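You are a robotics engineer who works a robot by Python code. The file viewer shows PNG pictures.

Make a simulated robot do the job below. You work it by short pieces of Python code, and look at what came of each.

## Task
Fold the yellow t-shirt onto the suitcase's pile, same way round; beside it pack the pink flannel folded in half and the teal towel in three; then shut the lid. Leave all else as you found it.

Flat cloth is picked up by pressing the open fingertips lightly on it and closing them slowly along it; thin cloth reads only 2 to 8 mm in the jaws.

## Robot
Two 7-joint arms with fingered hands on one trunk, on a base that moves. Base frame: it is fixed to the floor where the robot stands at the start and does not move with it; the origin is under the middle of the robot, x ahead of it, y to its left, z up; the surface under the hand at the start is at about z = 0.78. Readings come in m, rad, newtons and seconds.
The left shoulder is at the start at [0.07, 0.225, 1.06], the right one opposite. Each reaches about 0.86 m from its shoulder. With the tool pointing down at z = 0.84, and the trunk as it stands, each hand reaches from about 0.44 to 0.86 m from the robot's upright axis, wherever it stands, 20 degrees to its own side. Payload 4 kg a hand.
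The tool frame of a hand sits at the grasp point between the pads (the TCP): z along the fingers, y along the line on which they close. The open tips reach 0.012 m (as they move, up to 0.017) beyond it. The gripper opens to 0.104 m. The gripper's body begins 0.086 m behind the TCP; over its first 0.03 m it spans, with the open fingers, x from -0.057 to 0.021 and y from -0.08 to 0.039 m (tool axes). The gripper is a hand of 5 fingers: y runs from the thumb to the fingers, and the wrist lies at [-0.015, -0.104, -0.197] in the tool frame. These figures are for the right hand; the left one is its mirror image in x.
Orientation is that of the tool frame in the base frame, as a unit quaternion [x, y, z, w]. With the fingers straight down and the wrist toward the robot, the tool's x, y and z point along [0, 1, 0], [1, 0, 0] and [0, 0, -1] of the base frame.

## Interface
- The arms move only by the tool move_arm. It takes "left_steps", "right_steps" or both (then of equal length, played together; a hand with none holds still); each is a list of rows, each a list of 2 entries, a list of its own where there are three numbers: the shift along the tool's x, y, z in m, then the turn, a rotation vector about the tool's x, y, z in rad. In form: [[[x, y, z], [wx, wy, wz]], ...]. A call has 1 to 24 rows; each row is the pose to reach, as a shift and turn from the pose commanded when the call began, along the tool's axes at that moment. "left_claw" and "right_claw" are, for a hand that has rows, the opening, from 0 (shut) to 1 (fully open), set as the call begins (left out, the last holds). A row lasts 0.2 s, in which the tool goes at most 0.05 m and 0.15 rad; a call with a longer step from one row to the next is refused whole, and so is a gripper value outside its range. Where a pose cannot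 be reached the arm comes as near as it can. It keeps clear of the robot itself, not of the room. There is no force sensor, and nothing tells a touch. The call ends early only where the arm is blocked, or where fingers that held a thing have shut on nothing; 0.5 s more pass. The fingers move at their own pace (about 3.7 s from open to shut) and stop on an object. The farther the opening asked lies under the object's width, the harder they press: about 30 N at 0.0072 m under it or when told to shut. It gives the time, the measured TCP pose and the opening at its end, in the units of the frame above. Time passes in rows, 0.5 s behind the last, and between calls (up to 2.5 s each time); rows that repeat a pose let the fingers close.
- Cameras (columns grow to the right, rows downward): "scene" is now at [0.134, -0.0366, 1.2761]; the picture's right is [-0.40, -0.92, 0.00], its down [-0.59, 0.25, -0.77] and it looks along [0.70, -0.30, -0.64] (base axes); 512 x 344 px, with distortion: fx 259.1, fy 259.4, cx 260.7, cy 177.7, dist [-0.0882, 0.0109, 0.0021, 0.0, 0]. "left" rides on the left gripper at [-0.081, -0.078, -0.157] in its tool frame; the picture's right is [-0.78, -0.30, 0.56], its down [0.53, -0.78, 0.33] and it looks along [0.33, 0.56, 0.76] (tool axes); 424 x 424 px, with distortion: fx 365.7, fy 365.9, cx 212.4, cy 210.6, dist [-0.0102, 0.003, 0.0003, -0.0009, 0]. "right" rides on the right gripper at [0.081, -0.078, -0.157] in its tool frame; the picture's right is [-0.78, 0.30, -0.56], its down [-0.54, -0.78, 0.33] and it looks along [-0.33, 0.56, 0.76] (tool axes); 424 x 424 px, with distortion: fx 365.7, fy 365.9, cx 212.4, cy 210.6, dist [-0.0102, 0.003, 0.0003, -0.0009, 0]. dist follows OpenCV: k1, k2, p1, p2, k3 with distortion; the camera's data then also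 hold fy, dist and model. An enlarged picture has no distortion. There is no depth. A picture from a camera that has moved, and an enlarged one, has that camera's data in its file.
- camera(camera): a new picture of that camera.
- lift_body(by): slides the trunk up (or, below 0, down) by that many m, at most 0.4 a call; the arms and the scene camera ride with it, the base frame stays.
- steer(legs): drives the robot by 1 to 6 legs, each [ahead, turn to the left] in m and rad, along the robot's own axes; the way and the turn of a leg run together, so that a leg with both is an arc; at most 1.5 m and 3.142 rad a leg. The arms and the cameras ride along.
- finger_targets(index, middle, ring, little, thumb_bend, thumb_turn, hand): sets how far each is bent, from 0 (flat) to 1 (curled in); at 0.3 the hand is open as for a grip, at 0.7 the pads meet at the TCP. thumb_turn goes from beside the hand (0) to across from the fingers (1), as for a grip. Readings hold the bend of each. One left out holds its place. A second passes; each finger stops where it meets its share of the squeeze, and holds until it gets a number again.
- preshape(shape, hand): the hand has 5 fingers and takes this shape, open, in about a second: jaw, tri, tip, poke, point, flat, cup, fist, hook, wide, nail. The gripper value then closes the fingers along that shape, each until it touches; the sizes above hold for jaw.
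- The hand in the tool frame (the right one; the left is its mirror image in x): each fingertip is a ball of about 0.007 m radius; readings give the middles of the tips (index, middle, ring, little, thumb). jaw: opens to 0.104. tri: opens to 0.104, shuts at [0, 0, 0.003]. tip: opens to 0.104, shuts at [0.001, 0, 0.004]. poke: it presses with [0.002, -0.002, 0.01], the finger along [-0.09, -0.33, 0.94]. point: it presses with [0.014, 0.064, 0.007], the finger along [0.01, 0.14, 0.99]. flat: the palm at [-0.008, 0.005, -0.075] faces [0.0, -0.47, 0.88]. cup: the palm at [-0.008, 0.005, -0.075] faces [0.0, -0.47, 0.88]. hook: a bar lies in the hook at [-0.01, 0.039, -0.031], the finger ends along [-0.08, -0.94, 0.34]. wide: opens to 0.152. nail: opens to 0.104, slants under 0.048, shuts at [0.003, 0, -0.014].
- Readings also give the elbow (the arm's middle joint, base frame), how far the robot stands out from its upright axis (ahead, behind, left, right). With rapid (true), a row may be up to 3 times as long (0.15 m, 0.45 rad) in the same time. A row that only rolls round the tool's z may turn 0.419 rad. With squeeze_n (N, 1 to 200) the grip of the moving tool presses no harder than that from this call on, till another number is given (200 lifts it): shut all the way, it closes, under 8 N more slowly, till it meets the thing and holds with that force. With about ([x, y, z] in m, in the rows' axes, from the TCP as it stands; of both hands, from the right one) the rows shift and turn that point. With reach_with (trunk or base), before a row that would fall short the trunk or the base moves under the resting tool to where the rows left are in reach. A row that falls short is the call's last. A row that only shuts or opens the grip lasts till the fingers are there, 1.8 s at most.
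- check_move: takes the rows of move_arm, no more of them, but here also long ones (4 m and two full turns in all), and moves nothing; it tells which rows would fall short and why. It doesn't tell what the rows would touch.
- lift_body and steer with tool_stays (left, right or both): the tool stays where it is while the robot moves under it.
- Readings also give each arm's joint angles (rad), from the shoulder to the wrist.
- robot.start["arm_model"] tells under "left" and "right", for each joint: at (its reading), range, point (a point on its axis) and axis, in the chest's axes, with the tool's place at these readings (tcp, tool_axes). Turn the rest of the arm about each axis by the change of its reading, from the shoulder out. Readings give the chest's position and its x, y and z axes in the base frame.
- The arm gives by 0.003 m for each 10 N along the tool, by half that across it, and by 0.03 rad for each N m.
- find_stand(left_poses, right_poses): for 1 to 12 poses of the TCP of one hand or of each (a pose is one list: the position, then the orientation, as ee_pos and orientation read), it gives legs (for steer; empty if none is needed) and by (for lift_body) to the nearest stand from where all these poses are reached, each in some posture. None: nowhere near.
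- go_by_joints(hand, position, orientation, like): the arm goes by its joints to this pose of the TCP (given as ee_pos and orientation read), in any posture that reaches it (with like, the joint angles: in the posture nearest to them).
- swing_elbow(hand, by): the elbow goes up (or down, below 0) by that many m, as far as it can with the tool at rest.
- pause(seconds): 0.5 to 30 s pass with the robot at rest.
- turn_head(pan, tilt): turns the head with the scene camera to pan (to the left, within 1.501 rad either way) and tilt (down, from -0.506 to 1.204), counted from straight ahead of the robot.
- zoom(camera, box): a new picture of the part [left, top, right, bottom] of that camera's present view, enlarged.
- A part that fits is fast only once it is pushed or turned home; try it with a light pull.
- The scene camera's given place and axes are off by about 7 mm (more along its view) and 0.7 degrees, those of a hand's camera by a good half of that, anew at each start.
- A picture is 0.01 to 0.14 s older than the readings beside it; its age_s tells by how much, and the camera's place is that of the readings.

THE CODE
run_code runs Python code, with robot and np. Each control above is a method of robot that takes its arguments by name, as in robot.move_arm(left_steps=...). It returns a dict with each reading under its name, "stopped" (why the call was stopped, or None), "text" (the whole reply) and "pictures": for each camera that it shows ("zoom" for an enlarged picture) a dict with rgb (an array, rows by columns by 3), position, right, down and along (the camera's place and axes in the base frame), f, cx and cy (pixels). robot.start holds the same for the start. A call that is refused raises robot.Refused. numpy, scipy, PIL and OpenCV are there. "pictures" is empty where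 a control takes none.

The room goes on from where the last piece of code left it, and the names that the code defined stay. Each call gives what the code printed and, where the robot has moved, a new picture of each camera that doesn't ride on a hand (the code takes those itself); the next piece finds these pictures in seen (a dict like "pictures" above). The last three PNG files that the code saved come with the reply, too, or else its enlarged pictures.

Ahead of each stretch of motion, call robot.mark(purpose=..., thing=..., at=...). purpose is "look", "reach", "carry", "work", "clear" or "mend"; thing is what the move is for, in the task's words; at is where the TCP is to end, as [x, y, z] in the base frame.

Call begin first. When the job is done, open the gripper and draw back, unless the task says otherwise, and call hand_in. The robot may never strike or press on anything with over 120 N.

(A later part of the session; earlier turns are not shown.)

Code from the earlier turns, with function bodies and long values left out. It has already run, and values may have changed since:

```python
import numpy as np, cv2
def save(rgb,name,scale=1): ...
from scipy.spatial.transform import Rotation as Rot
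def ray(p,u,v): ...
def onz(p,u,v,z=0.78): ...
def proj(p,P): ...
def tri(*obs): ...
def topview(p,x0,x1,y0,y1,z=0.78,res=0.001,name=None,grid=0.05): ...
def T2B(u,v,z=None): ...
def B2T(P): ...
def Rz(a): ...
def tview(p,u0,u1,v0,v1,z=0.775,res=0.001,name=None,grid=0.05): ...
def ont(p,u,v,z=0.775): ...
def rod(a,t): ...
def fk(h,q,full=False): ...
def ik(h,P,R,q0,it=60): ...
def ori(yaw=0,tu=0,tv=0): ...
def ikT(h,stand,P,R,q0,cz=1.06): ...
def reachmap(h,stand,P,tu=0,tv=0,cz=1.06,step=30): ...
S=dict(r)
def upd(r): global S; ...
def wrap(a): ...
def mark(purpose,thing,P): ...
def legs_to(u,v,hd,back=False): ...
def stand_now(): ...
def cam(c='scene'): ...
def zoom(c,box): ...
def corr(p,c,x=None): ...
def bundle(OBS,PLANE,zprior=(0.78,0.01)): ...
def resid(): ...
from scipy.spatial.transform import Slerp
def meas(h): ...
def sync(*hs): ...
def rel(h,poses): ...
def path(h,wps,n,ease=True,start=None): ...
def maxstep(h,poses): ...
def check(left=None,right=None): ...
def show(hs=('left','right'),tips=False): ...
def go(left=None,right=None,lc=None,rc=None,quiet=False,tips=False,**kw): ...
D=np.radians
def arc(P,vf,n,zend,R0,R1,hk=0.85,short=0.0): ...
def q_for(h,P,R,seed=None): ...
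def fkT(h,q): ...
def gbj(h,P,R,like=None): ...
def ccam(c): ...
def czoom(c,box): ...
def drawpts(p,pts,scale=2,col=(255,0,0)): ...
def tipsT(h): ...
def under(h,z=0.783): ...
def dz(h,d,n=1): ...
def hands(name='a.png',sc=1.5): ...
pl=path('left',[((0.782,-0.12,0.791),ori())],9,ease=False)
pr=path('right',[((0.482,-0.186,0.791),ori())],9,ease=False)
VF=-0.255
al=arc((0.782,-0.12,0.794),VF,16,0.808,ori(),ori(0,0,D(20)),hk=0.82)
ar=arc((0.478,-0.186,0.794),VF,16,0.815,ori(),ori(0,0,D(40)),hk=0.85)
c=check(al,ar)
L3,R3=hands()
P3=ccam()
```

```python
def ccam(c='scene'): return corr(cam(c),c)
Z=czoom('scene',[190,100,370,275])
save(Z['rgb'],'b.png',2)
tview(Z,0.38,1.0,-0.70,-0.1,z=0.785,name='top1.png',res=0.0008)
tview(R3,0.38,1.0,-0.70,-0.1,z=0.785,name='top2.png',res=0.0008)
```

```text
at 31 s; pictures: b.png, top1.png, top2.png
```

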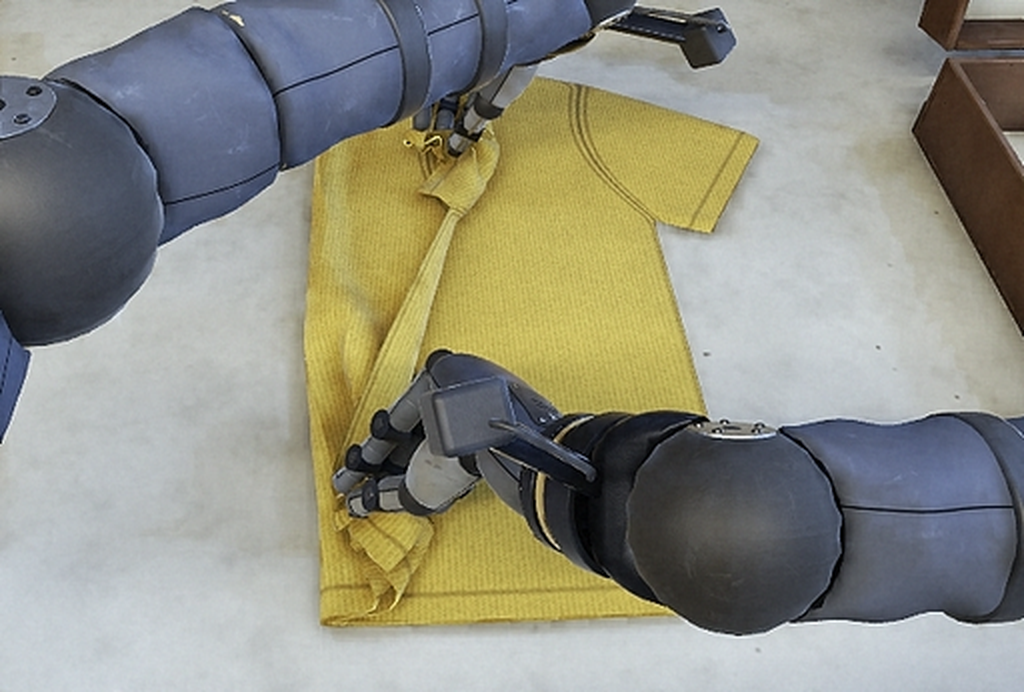

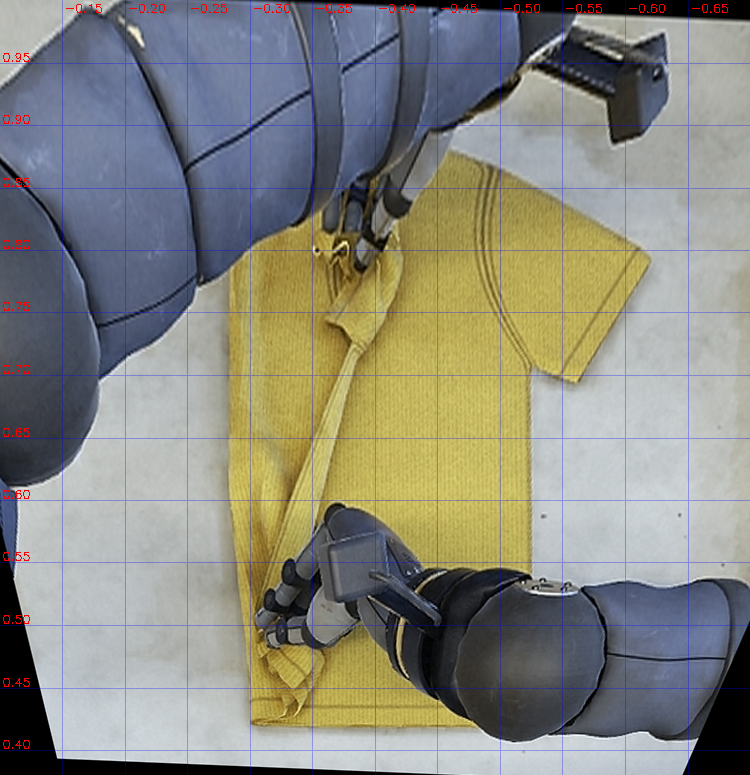

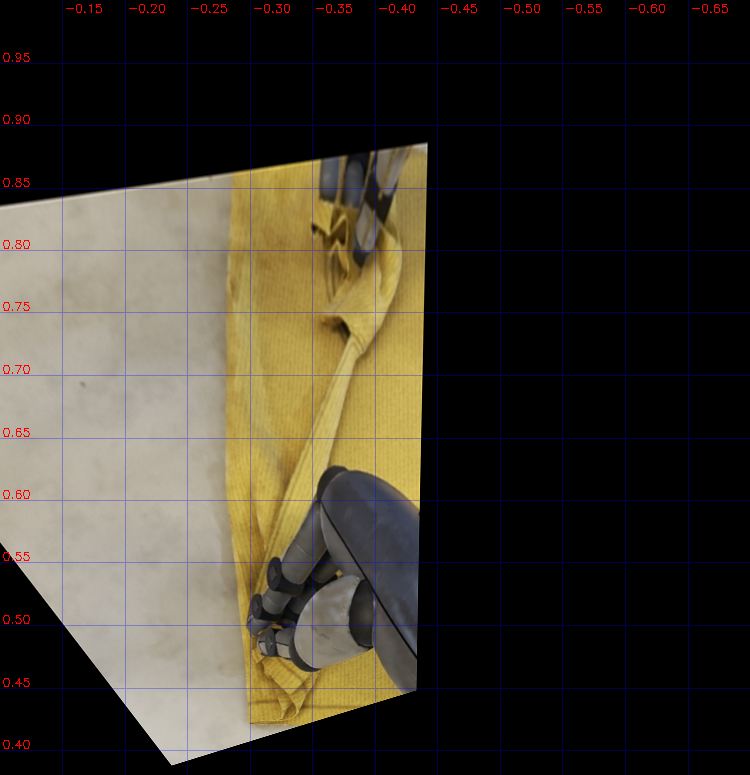

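```python
mark('mend','yellow t-shirt',(0.782,-0.235,0.875))
pl=path('left',[((0.782,-0.32,0.87),ori(0,0,D(20))),((0.782,-0.235,0.875),ori(0,0,D(20)))],8)
pr=path('right',[((0.475,-0.275,0.85),ori(0,0,D(40))),((0.47,-0.215,0.84),ori(0,0,D(40)))],8)
c=check(pl,pr)
go(pl,pr,tips=True)
print(S['right_bend'],S['left_bend'])
Z=czoom('scene',[170,100,350,275]); save(Z['rgb'],'b.png',2)
L3,R3=hands()
```

```text
every row is in reach
left fingertips at the last pose, as now bent (base frame): [[0.724, -0.388, 0.868], [0.726, -0.373, 0.874], [0.725, -0.357, 0.883], [0.73, -0.348, 0.902], [0.711, -0.381, 0.871]]
right fingertips at the last pose, as now bent (base frame): [[0.427, -0.295, 0.841], [0.422, -0.309, 0.828], [0.414, -0.322, 0.822], [0.413, -0.342, 0.822], [0.414, -0.3, 0.837]]
left at [ 0.7821 -0.2345  0.8744] err mm [ 0.1  0.5 -0.6] rot [-0.    -0.002 -0.003] open 0.0 q [1.592, 0.311, -1.588, 1.213, 0.88, -1.421, 0.866] elb [ 0.4751 -0.0515  1.065 ]
   tips [[-0.0066, 0.0037, 0.0055], [0.0095, 0.0033, 0.0049], [0.0279, -0.0013, 0.0017], [-0.0024, -0.0112, 0.0036]] z [0.86   0.866  0.8753 0.8935 0.8632]
right at [ 0.4698 -0.2153  0.8397] err mm [-0.2 -0.3 -0.3] rot [-0.004  0.001 -0.002] open 0.0 q [1.138, 0.269, -1.494, 2.208, 0.379, -1.388, 2.091] elb [ 0.4339 -0.6499  0.925 ]
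   tips [[0.0073, 0.0066, 0.0056], [-0.0121, 0.0037, 0.0049], [-0.0268, 0.0, 0.0014], [-0.0004, -0.0051, 0.0029]] z [0.8331 0.8212 0.8145 0.8157 0.8302]
[0.67, 0.7, 0.72, 0.72, 0.71, 1.0] [0.69, 0.71, 0.72, 0.72, 0.7, 1.0]
at 33 s; pictures: scene, b.png, a.png
```

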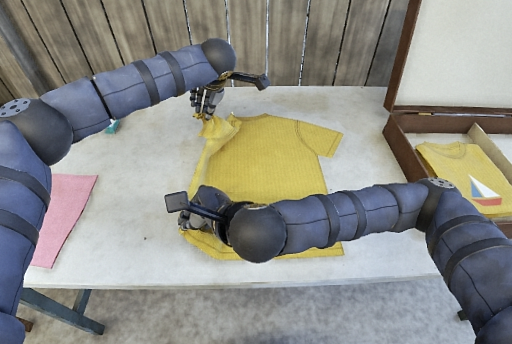

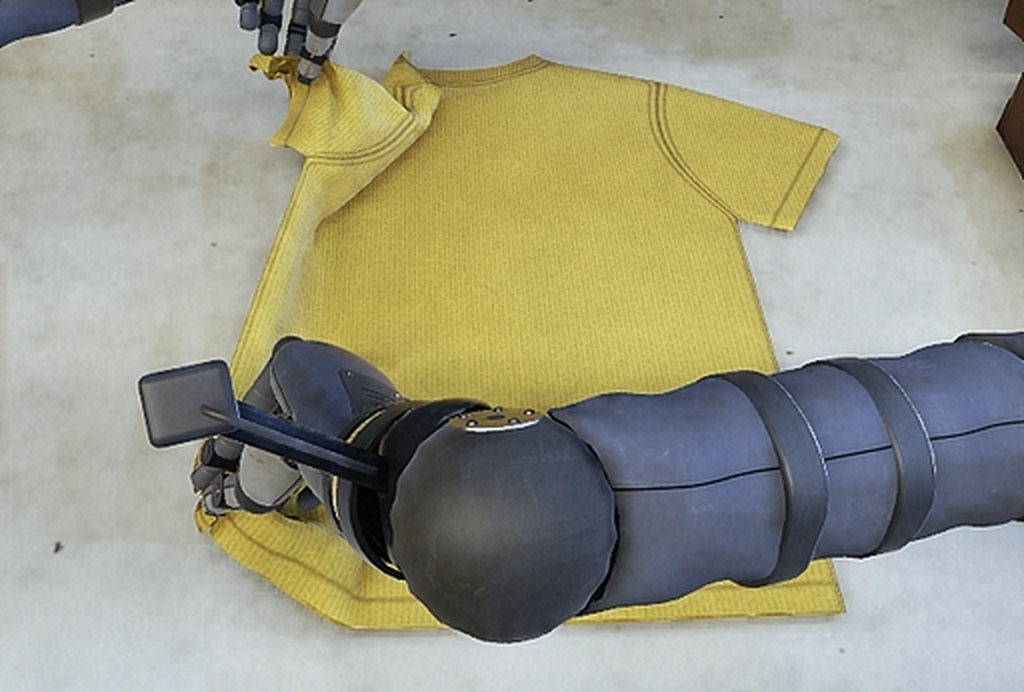

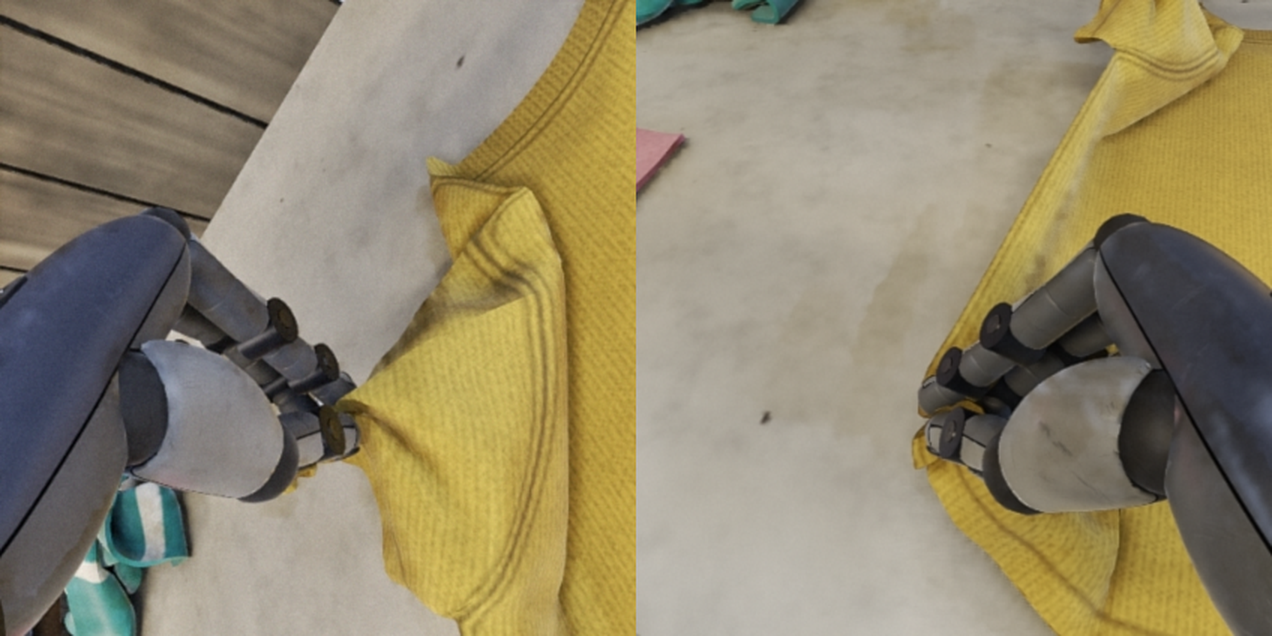

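```python
mark('mend','yellow t-shirt',(0.782,-0.15,0.835))
pl=path('left',[((0.782,-0.15,0.835),ori(0,0,D(15)))],4)
pr=path('right',[((0.455,-0.205,0.83),ori(0,0,D(35)))],4)
go(pl,pr)
r=upd(robot.finger_targets(middle=0.25,ring=0.2,little=0.2,hand='right')); show(['right'],True); print(S['right_bend'])
Z=czoom('scene',[150,100,350,275]); save(Z['rgb'],'b.png',2)
L3,R3=hands()
```

```text
left at [ 0.7823 -0.1503  0.8348] err mm [ 0.3 -0.3 -0.2] rot [ 0.     0.    -0.003] open 0.0 q [1.52, 0.548, -1.581, 1.325, 0.888, -1.26, 0.833] elb [0.4482 0.0227 1.044 ]
right at [ 0.4555 -0.2055  0.8303] err mm [ 0.5 -0.5  0.3] rot [-0.     0.002 -0.003] open 0.0 q [1.15, 0.182, -1.52, 2.185, 0.4, -1.497, 2.086] elb [ 0.4406 -0.6221  0.926 ]
right at [ 0.4551 -0.2055  0.8303] err mm [ 0.1 -0.5  0.3] rot [-0.     0.002 -0.003] open 0.012 q [1.15, 0.182, -1.52, 2.187, 0.4, -1.497, 2.084] elb [ 0.4406 -0.6221  0.926 ]
   tips [[0.005, -0.0042, 0.0008], [-0.0099, 0.0515, 0.0079], [-0.0273, 0.0488, 0.0052], [-0.0034, 0.0189, -0.0089]] z [0.8255 0.8111 0.8033 0.811  0.8286]
[0.73, 0.35, 0.37, 0.4, 0.79, 1.0]
at 36 s; pictures: scene, b.png, a.png
```

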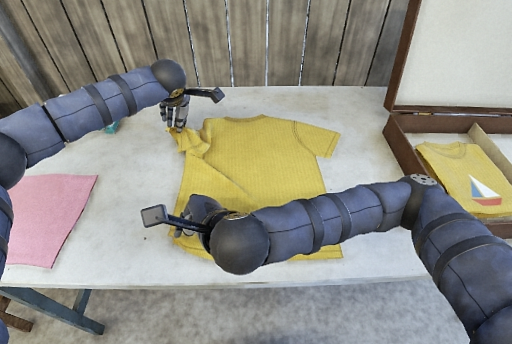

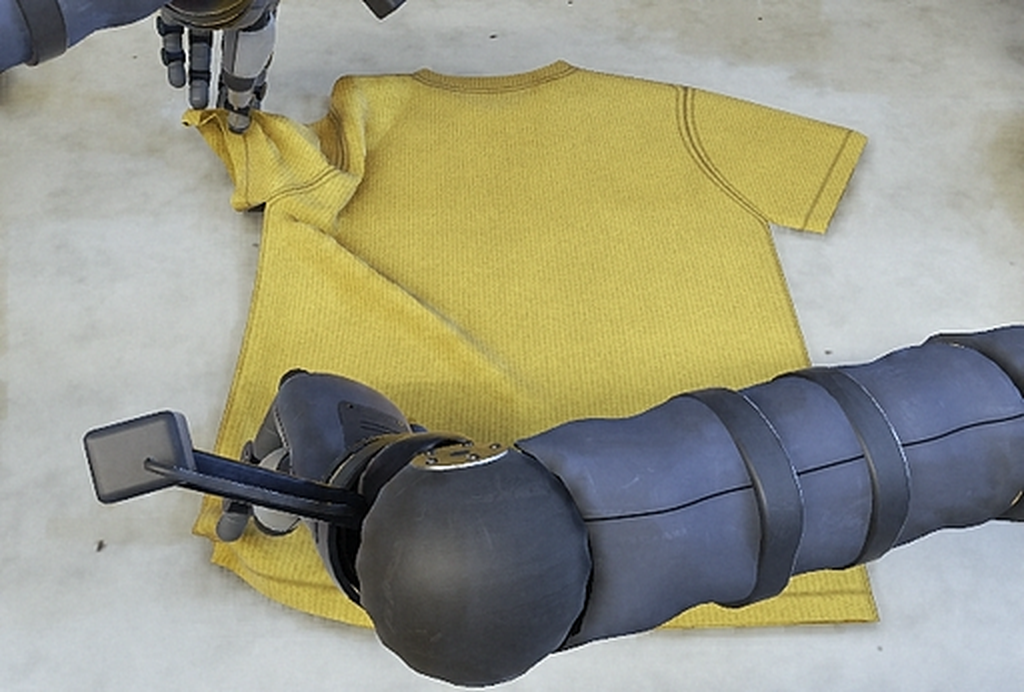

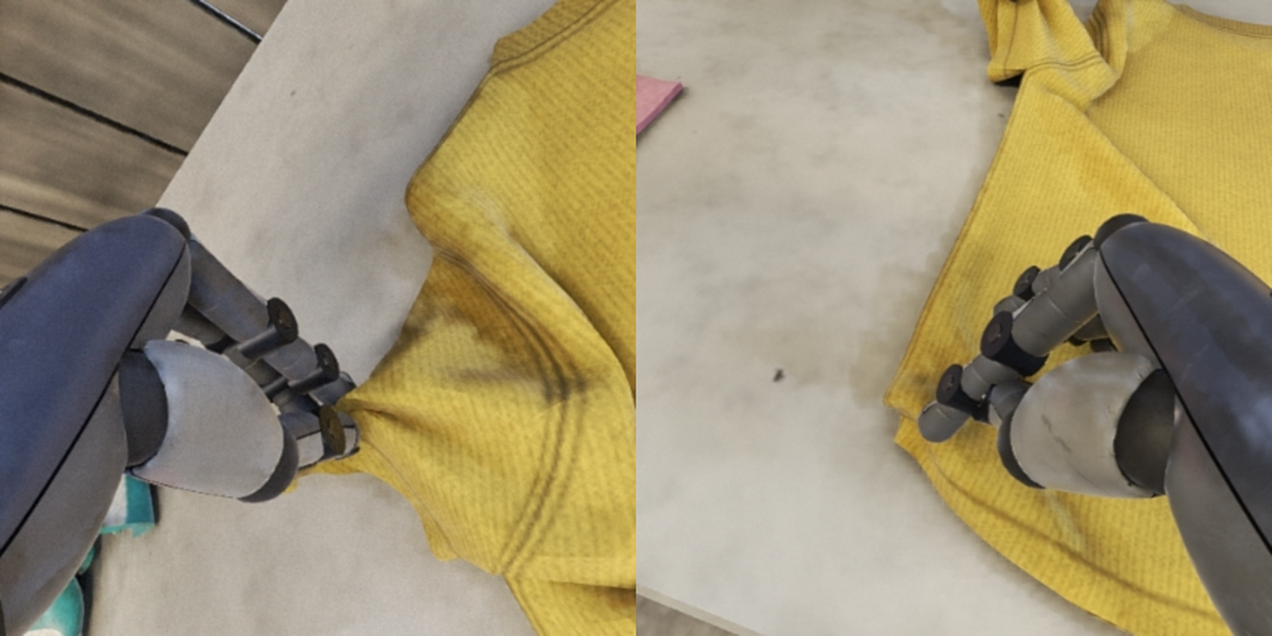

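```python
mark('mend','yellow t-shirt',(0.455,-0.20,0.835))
pl=path('left',[((0.785,-0.115,0.803),ori())],14)
pr=path('right',[((0.455,-0.21,0.845),ori(D(20),0,D(25))),((0.455,-0.20,0.835),ori(D(90)))],14)
print(maxstep('right',pr))
c=check(pl,pr)
if 'every row is in reach' in c['text']:
    go(pl,pr,rc=0.04,tips=True)
    Z=czoom('scene',[130,100,370,275]); save(Z['rgb'],'b.png',2)
    L3,R3=hands()
    tview(R3,0.38,0.9,-0.5,-0.05,z=0.783,name='top2.png',res=0.0007)
```

```text
(np.float64(0.0051944976093840555), np.float64(0.1465709709635742))
every row is in reach
left fingertips at the last pose, as now bent (base frame): [[0.75, -0.273, 0.798], [0.753, -0.257, 0.798], [0.752, -0.239, 0.802], [0.758, -0.225, 0.816], [0.737, -0.265, 0.799]]
right fingertips at the last pose, as now bent (base frame): [[0.401, -0.289, 0.834], [0.43, -0.228, 0.829], [0.446, -0.233, 0.833], [0.462, -0.237, 0.854], [0.414, -0.267, 0.845]]
left at [ 0.7854 -0.1147  0.8029] err mm [ 0.4  0.3 -0.1] rot [ 0.    -0.    -0.004] open 0.0 q [1.4, 0.702, -1.48, 1.307, 1.021, -1.012, 0.759] elb [0.4192 0.0659 1.019 ]
   tips [[-0.0066, 0.0037, 0.0055], [0.0095, 0.0033, 0.0049], [0.0279, -0.0013, 0.0017], [-0.0024, -0.0112, 0.0036]] z [0.7904 0.791  0.7942 0.8086 0.7923]
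right at [ 0.4553 -0.2005  0.8352] err mm [ 0.3 -0.5  0.2] rot [ 0.002 -0.004 -0.004] open 0.0378 q [1.641, 0.148, -1.733, 1.817, 1.536, -0.761, 0.101] elb [ 0.4692 -0.6123  1.0819]
   tips [[0.0055, 0.0267, 0.0034], [-0.0104, 0.0271, 0.004], [-0.0285, 0.0276, 0.0012], [0.0002, -0.0273, 0.0039]] z [0.8248 0.8243 0.8272 0.841  0.8242]
at 40 s; pictures: scene, b.png, a.png, top2.png
```

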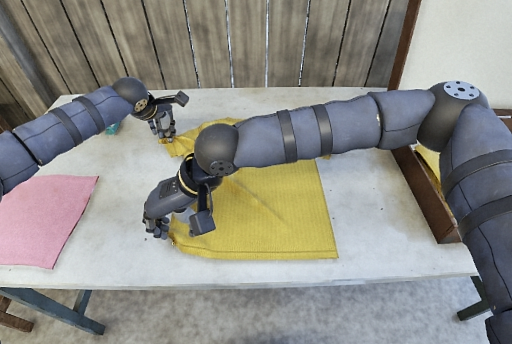

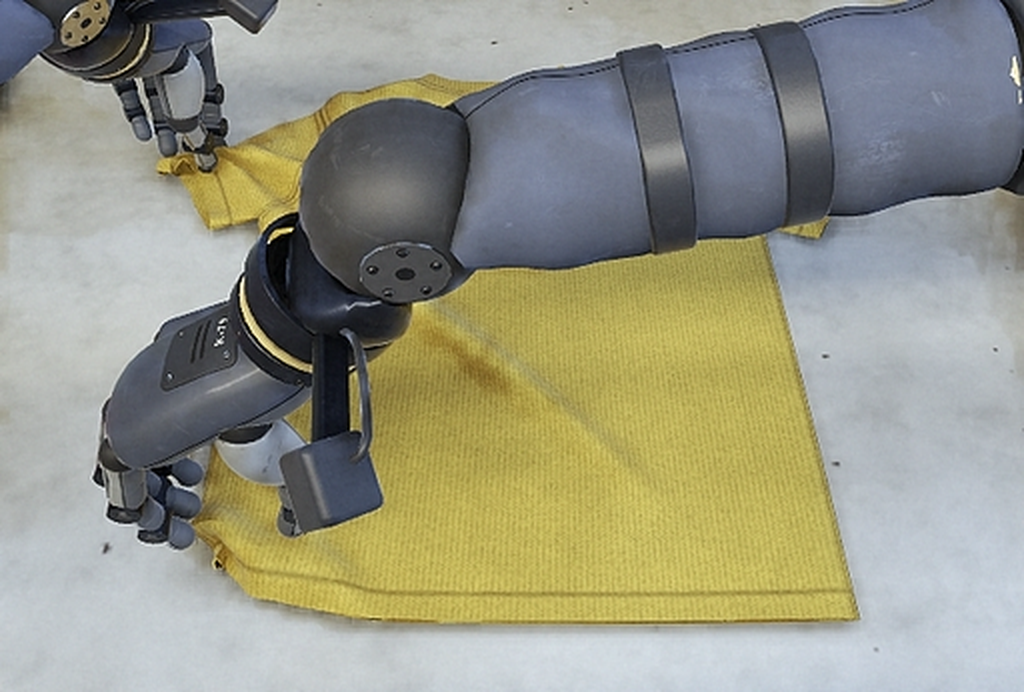

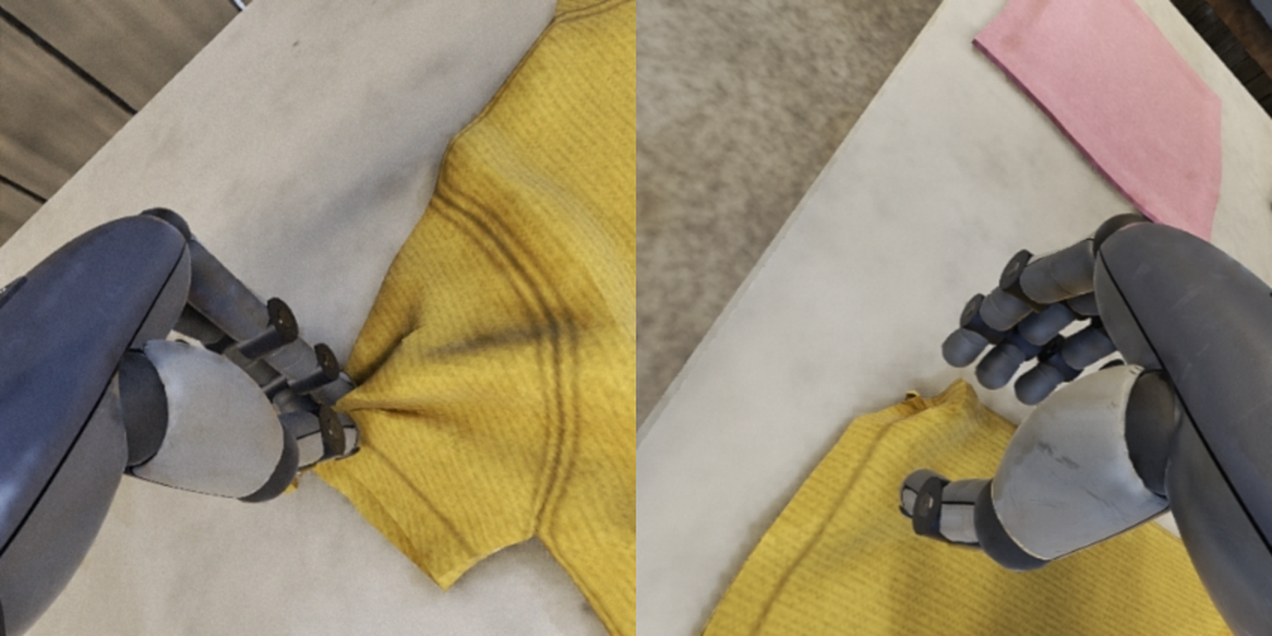

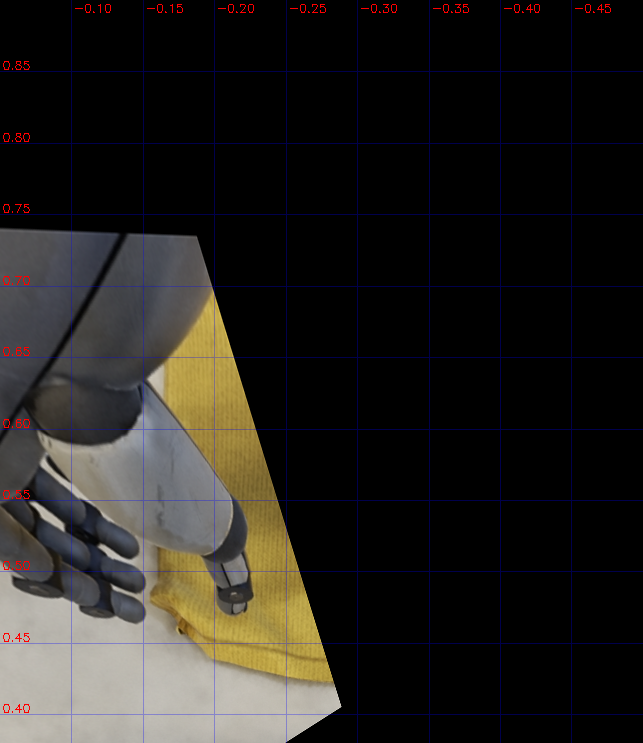

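```python
for n,a in dict(hemR=(860,619),armR=(766,237),cuffRl=(823,238),colL=(428,74),hem_mid=(500,624),cornerL=(222,565),sideL=(208,470)).items(): print(n,ont(Z,a[0]/2,a[1]/2,0.783))
mark('reach','yellow t-shirt',(0.468,-0.178,0.791))
go(right=path('right',[((0.468,-0.178,0.81),ori(D(90))),((0.468,-0.178,0.7905),ori(D(90)))],5),tips=True)
Ra=ccam('right')
mark('work','yellow t-shirt',(0.468,-0.192,0.791))
pr=path('right',[((0.468,-0.192,0.7905),ori(D(90)))],7,ease=False)
go(right=pr+[pr[-1]],rc=0,tips=True)
Rb=ccam('right'); save(np.hstack([Ra['rgb'],Rb['rgb']]),'a.png',1.5)
Z=czoom('scene',[140,190,230,270]); save(Z['rgb'],'b.png',1.5)
```

```text
hemR [ 0.4157 -0.5152  0.783 ]
armR [ 0.696  -0.5173  0.783 ]
cuffRl [ 0.6933 -0.5571  0.783 ]
colL [ 0.8983 -0.2712  0.783 ]
hem_mid [ 0.4206 -0.3291  0.783 ]
cornerL [ 0.4597 -0.18    0.783 ]
sideL [ 0.5199 -0.1612  0.783 ]
right at [ 0.4683 -0.1778  0.7936] err mm [0.3 0.2 3.1] rot [ 0.    -0.004 -0.002] open 0.0384 q [1.571, 0.066, -1.784, 1.689, 1.511, -0.714, 0.049] elb [ 0.472  -0.5853  1.056 ]
   tips [[0.0055, 0.0267, 0.0034], [-0.0104, 0.0271, 0.004], [-0.0285, 0.0276, 0.0012], [0.0003, -0.0284, 0.0029]] z [0.7832 0.7827 0.7855 0.7994 0.7837]
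right at [ 0.4678 -0.1915  0.7929] err mm [-0.2  0.5  2.4] rot [ 0.002 -0.004 -0.002] open 0.0 q [1.571, 0.108, -1.787, 1.73, 1.503, -0.712, 0.049] elb [ 0.4708 -0.5998  1.056 ]
   tips [[0.0056, 0.0045, 0.0035], [-0.0131, 0.0, 0.0044], [-0.0284, 0.0003, -0.0001], [-0.0013, -0.0102, 0.0022]] z [0.7824 0.7815 0.7861 0.7983 0.7837]
at 43 s; pictures: scene, a.png, b.png
```

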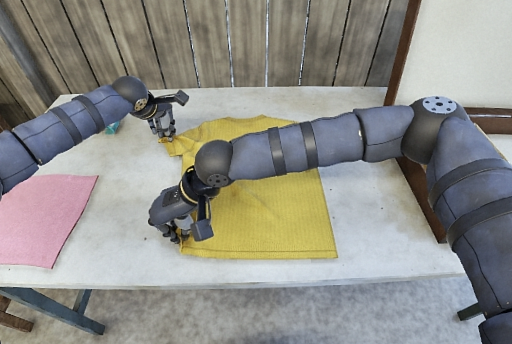

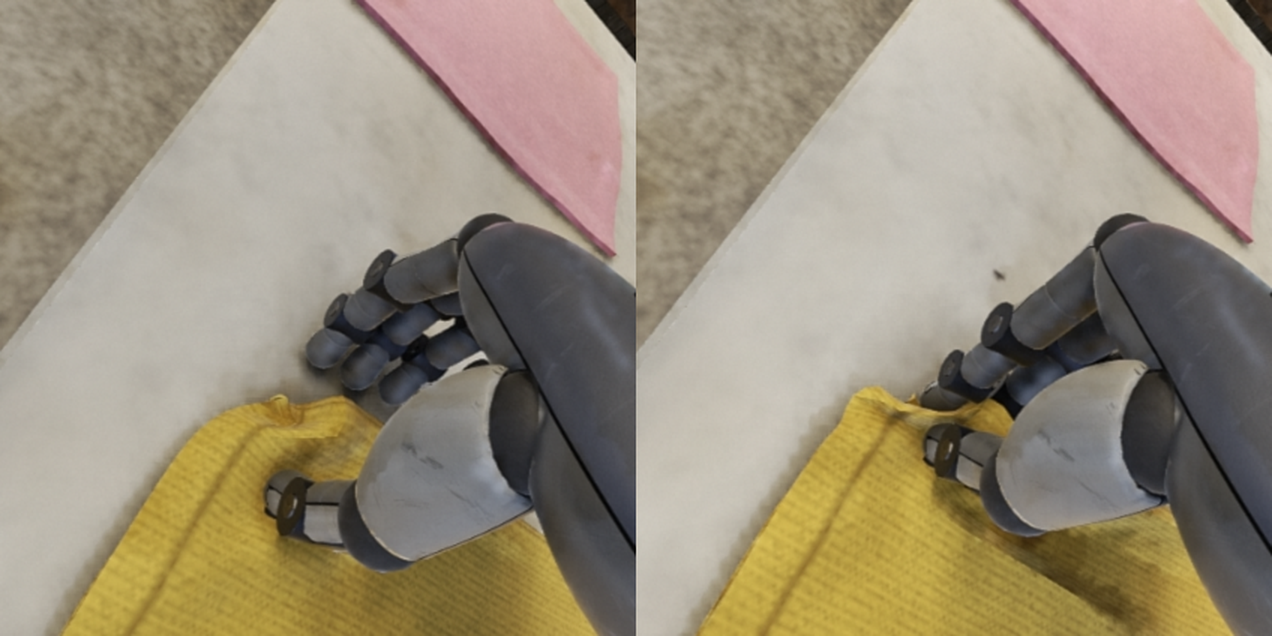

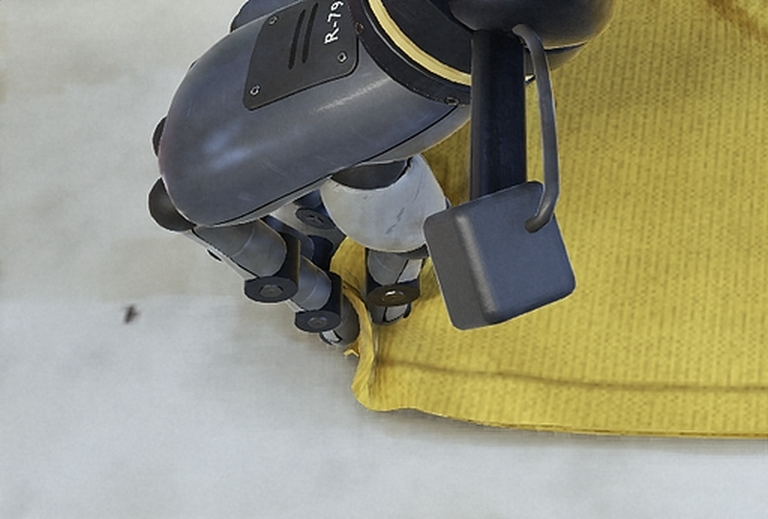

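```python
def arc2(P0_,P1_,hgt,n,R0,R1):
    P0_=np.array(P0_,float);P1_=np.array(P1_,float); out=[]; sl=Slerp([0,1],Rot.from_matrix([R0,R1]))
    for k in range(1,n+1):
        t=k/n; a=np.pi*t; P=P0_+(P1_-P0_)*(0.5-0.5*np.cos(a)); P[2]=P0_[2]+(P1_[2]-P0_[2])*t+hgt*np.sin(a)
        out.append((P,sl(t).as_matrix()))
    return out
al=arc2((0.785,-0.115,0.803),(0.785,-0.315,0.815),0.07,14,ori(),ori(0,0,D(30)))
ar=arc2((0.468,-0.192,0.794),(0.452,-0.275,0.806),0.02,14,ori(D(90)),ori(D(90),0,D(30)))
c=check(al,ar)
q=S['right_joint angles']; q,e,er=q_for('right',*ar[-1],q); print(fkT('right',q)[2][[3,5]])
if 'every row is in reach' in c['text']:
    mark('work','yellow t-shirt',al[-1][0])
    go(al,ar,tips=True)
    Z=czoom('scene',[170,100,370,275]); save(Z['rgb'],'b.png',2)
    L3,R3=hands()
    tview(Z,0.38,1.0,-0.70,-0.1,z=0.785,name='top1.png',res=0.0008)
```

```text
every row is in reach
left fingertips at the last pose, as now bent (base frame): [[0.712, -0.466, 0.807], [0.714, -0.452, 0.815], [0.713, -0.438, 0.828], [0.717, -0.433, 0.847], [0.698, -0.459, 0.811]]
right fingertips at the last pose, as now bent (base frame): [[0.384, -0.352, 0.804], [0.399, -0.357, 0.803], [0.417, -0.363, 0.806], [0.431, -0.37, 0.817], [0.388, -0.364, 0.8]]
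[[ 0.4049 -0.7612  0.9908]
 [ 0.467  -0.4641  0.9245]]
left at [ 0.7855 -0.3152  0.8148] err mm [ 0.5 -0.2 -0.2] rot [ 0.    -0.006  0.001] open 0.0 q [1.496, -0.04, -1.684, 0.859, 0.766, -1.435, 0.867] elb [ 0.4797 -0.1668  1.033 ]
   tips [[-0.0066, 0.0037, 0.0055], [0.0095, 0.0033, 0.0049], [0.0279, -0.0013, 0.0017], [-0.0024, -0.0112, 0.0036]] z [0.7998 0.8083 0.8203 0.8395 0.8034]
right at [ 0.4523 -0.2755  0.8059] err mm [ 0.3 -0.5 -0.1] rot [ 0.003 -0.004 -0.004] open 0.0 q [1.26, 0.646, -1.674, 2.042, 1.723, -0.297, -0.552] elb [ 0.3984 -0.764   0.974 ]
   tips [[0.0075, 0.0028, 0.0037], [-0.0085, 0.0005, 0.005], [-0.0284, 0.0003, -0.0001], [0.0003, -0.0082, 0.0026]] z [0.7971 0.7949 0.7993 0.8108 0.7925]
at 47 s; pictures: scene, b.png, a.png, top1.png
```

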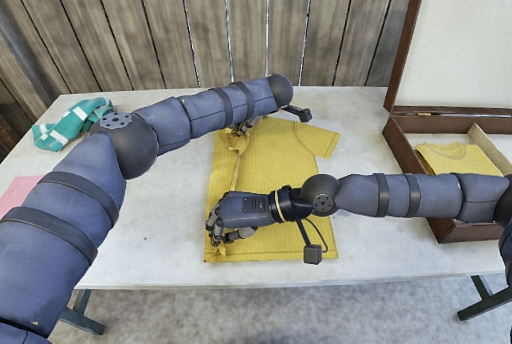

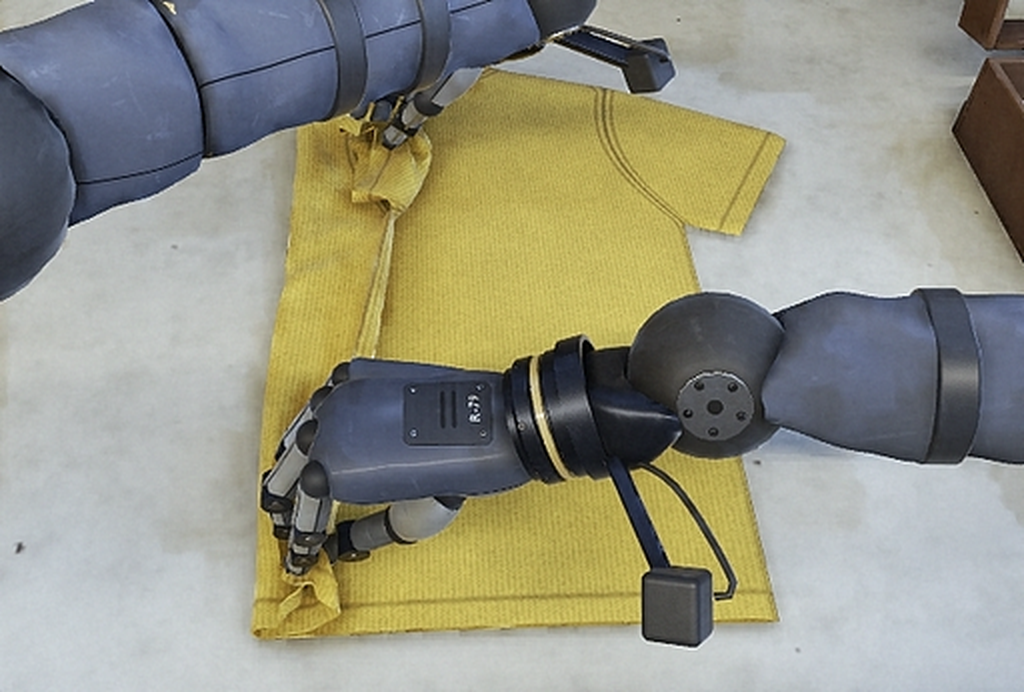

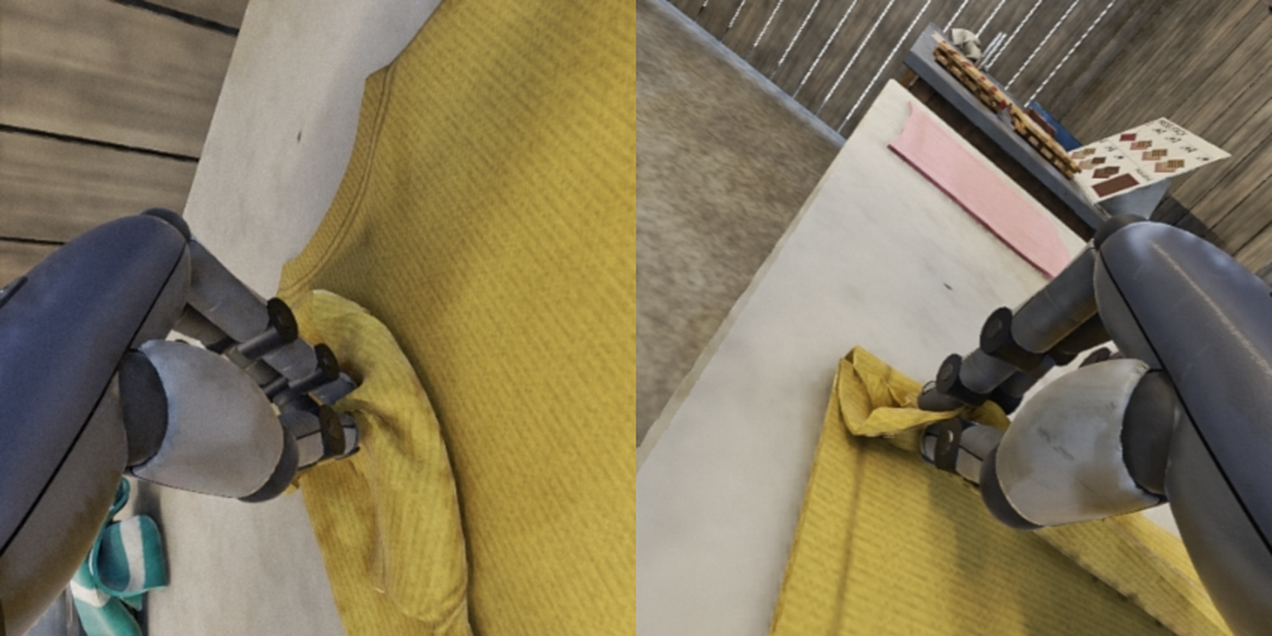

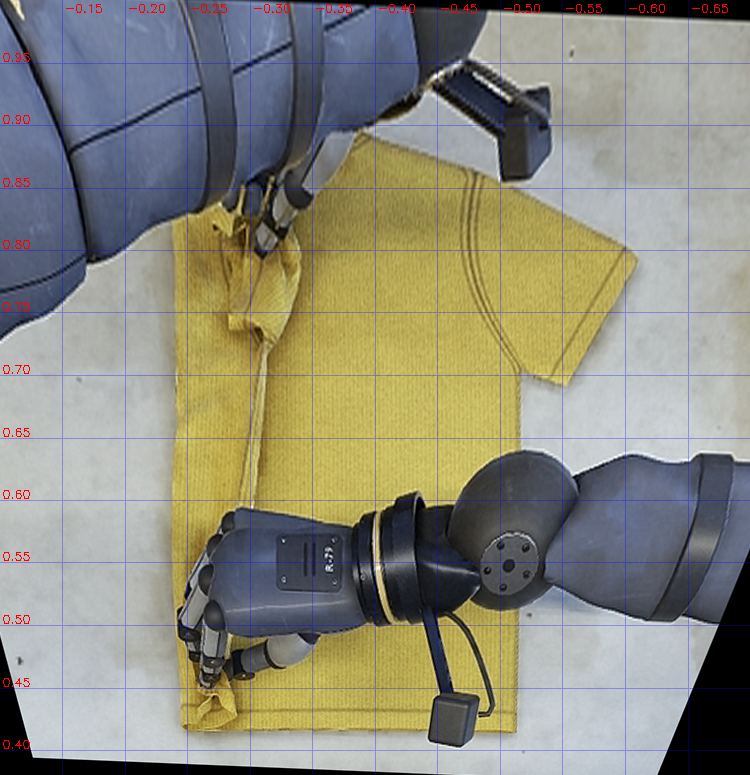

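```python
mark('clear','yellow t-shirt',(0.452,-0.335,0.81))
pl=path('left',[((0.785,-0.335,0.822),ori(0,0,D(30)))],9,ease=False)
pr=path('right',[((0.452,-0.285,0.805),ori(D(90),0,D(15))),((0.450,-0.335,0.803),ori(D(90),0,D(0)))],9,ease=False)
go(pl,pr,lc=0.04,rc=0.03,tips=True)
Z=czoom('scene',[170,100,370,275]); save(Z['rgb'],'b.png',2)
L3,R3=hands()
```

```text
left at [ 0.7855 -0.3343  0.8218] err mm [ 0.5  0.7 -0.2] rot [ 0.    -0.006  0.001] open 0.0406 q [1.484, -0.103, -1.607, 0.785, 0.714, -1.463, 0.82] elb [ 0.4765 -0.1868  1.025 ]
   tips [[-0.0061, 0.0272, 0.0032], [0.0106, 0.027, 0.0039], [0.0283, 0.0277, -0.0007], [-0.0004, -0.028, 0.0026]] z [0.8092 0.8169 0.8297 0.8463 0.8122]
right at [ 0.4502 -0.3353  0.8032] err mm [ 0.2 -0.3  0.2] rot [ 0.004 -0.002 -0.   ] open 0.0313 q [1.669, 0.553, -1.861, 2.098, 1.574, -0.675, -0.087] elb [ 0.4271 -0.739   1.077 ]
   tips [[0.0055, 0.0215, 0.0038], [-0.0112, 0.0223, 0.0045], [-0.0274, 0.023, 0.0003], [0.0, -0.0232, 0.003]] z [0.7925 0.7918 0.796  0.8091 0.7931]
at 50 s; pictures: scene, b.png, a.png
```

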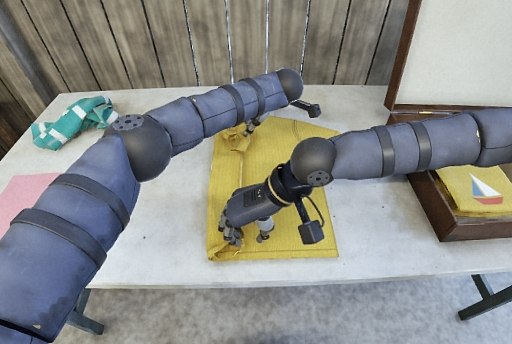

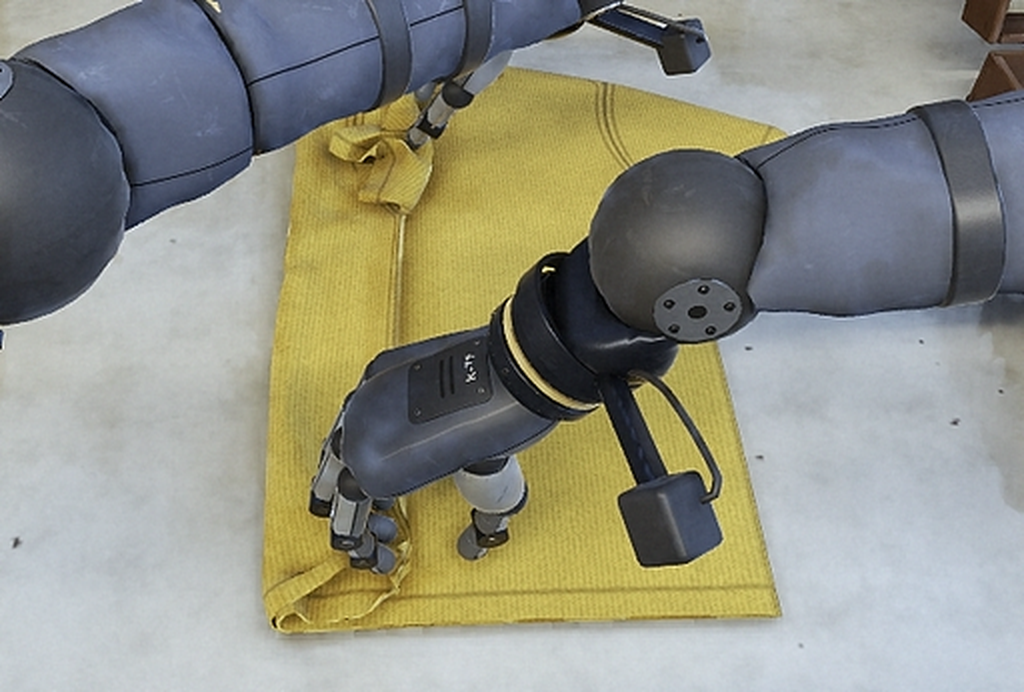

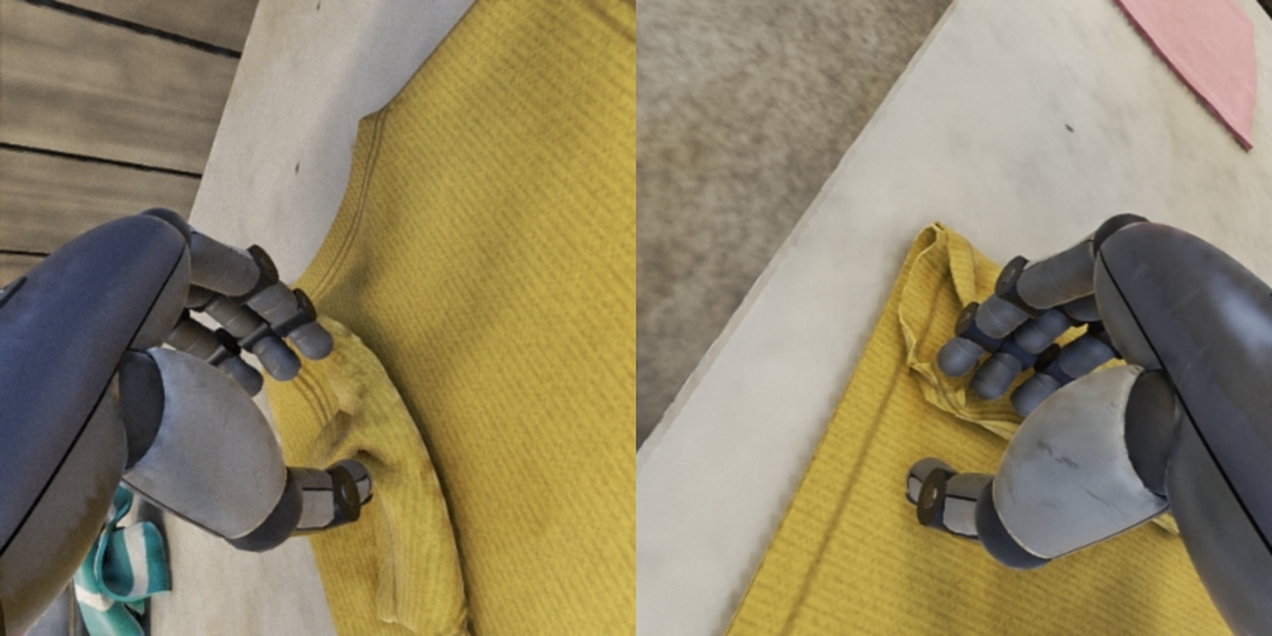

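```python
mark('clear','yellow t-shirt',(0.60,-0.10,0.90))
pl=path('left',[((0.77,-0.31,0.875),ori(D(-5),0,D(20))),((0.60,-0.10,0.90),ori(D(-75)))],14)
pr=path('right',[((0.452,-0.335,0.82),ori(D(90))),((0.50,-0.305,0.835),ori(D(90)))],14)
print(maxstep('left',pl)); c=check(pl,pr)
go(pl,pr)
Z=czoom('scene',[170,100,370,275]); save(Z['rgb'],'b.png',2)
R3=ccam('right'); L3=ccam('left'); save(np.hstack([L3['rgb'],R3['rgb']]),'a.png',1.5)
tview(Z,0.38,1.0,-0.70,-0.1,z=0.787,name='top1.png',res=0.0008)
```

```text
(np.float64(0.02733493198382979), np.float64(0.12750902724837482))
every row is in reach
left fingertips at the last pose, as now bent (base frame): [[0.565, -0.242, 0.896], [0.582, -0.241, 0.896], [0.599, -0.241, 0.9], [0.614, -0.241, 0.912], [0.567, -0.187, 0.897]]
right fingertips at the last pose, as now bent (base frame): [[0.429, -0.374, 0.831], [0.446, -0.377, 0.831], [0.462, -0.379, 0.835], [0.478, -0.381, 0.848], [0.427, -0.419, 0.832]]
left at [ 0.6003 -0.0988  0.9   ] err mm [0.3 1.2 0. ] rot [-0.003 -0.003 -0.002] open 0.0406 q [1.333, 1.093, -1.124, 1.684, 1.913, -1.323, -0.728] elb [0.325  0.1553 1.024 ]
right at [ 0.5    -0.3052  0.8348] err mm [ 0.  -0.2 -0.2] rot [ 0.004 -0.002 -0.   ] open 0.0312 q [1.677, 0.45, -1.766, 1.887, 1.765, -0.763, -0.244] elb [ 0.4424 -0.7084  1.084 ]
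at 54 s; pictures: scene, b.png, a.png, top1.png
```

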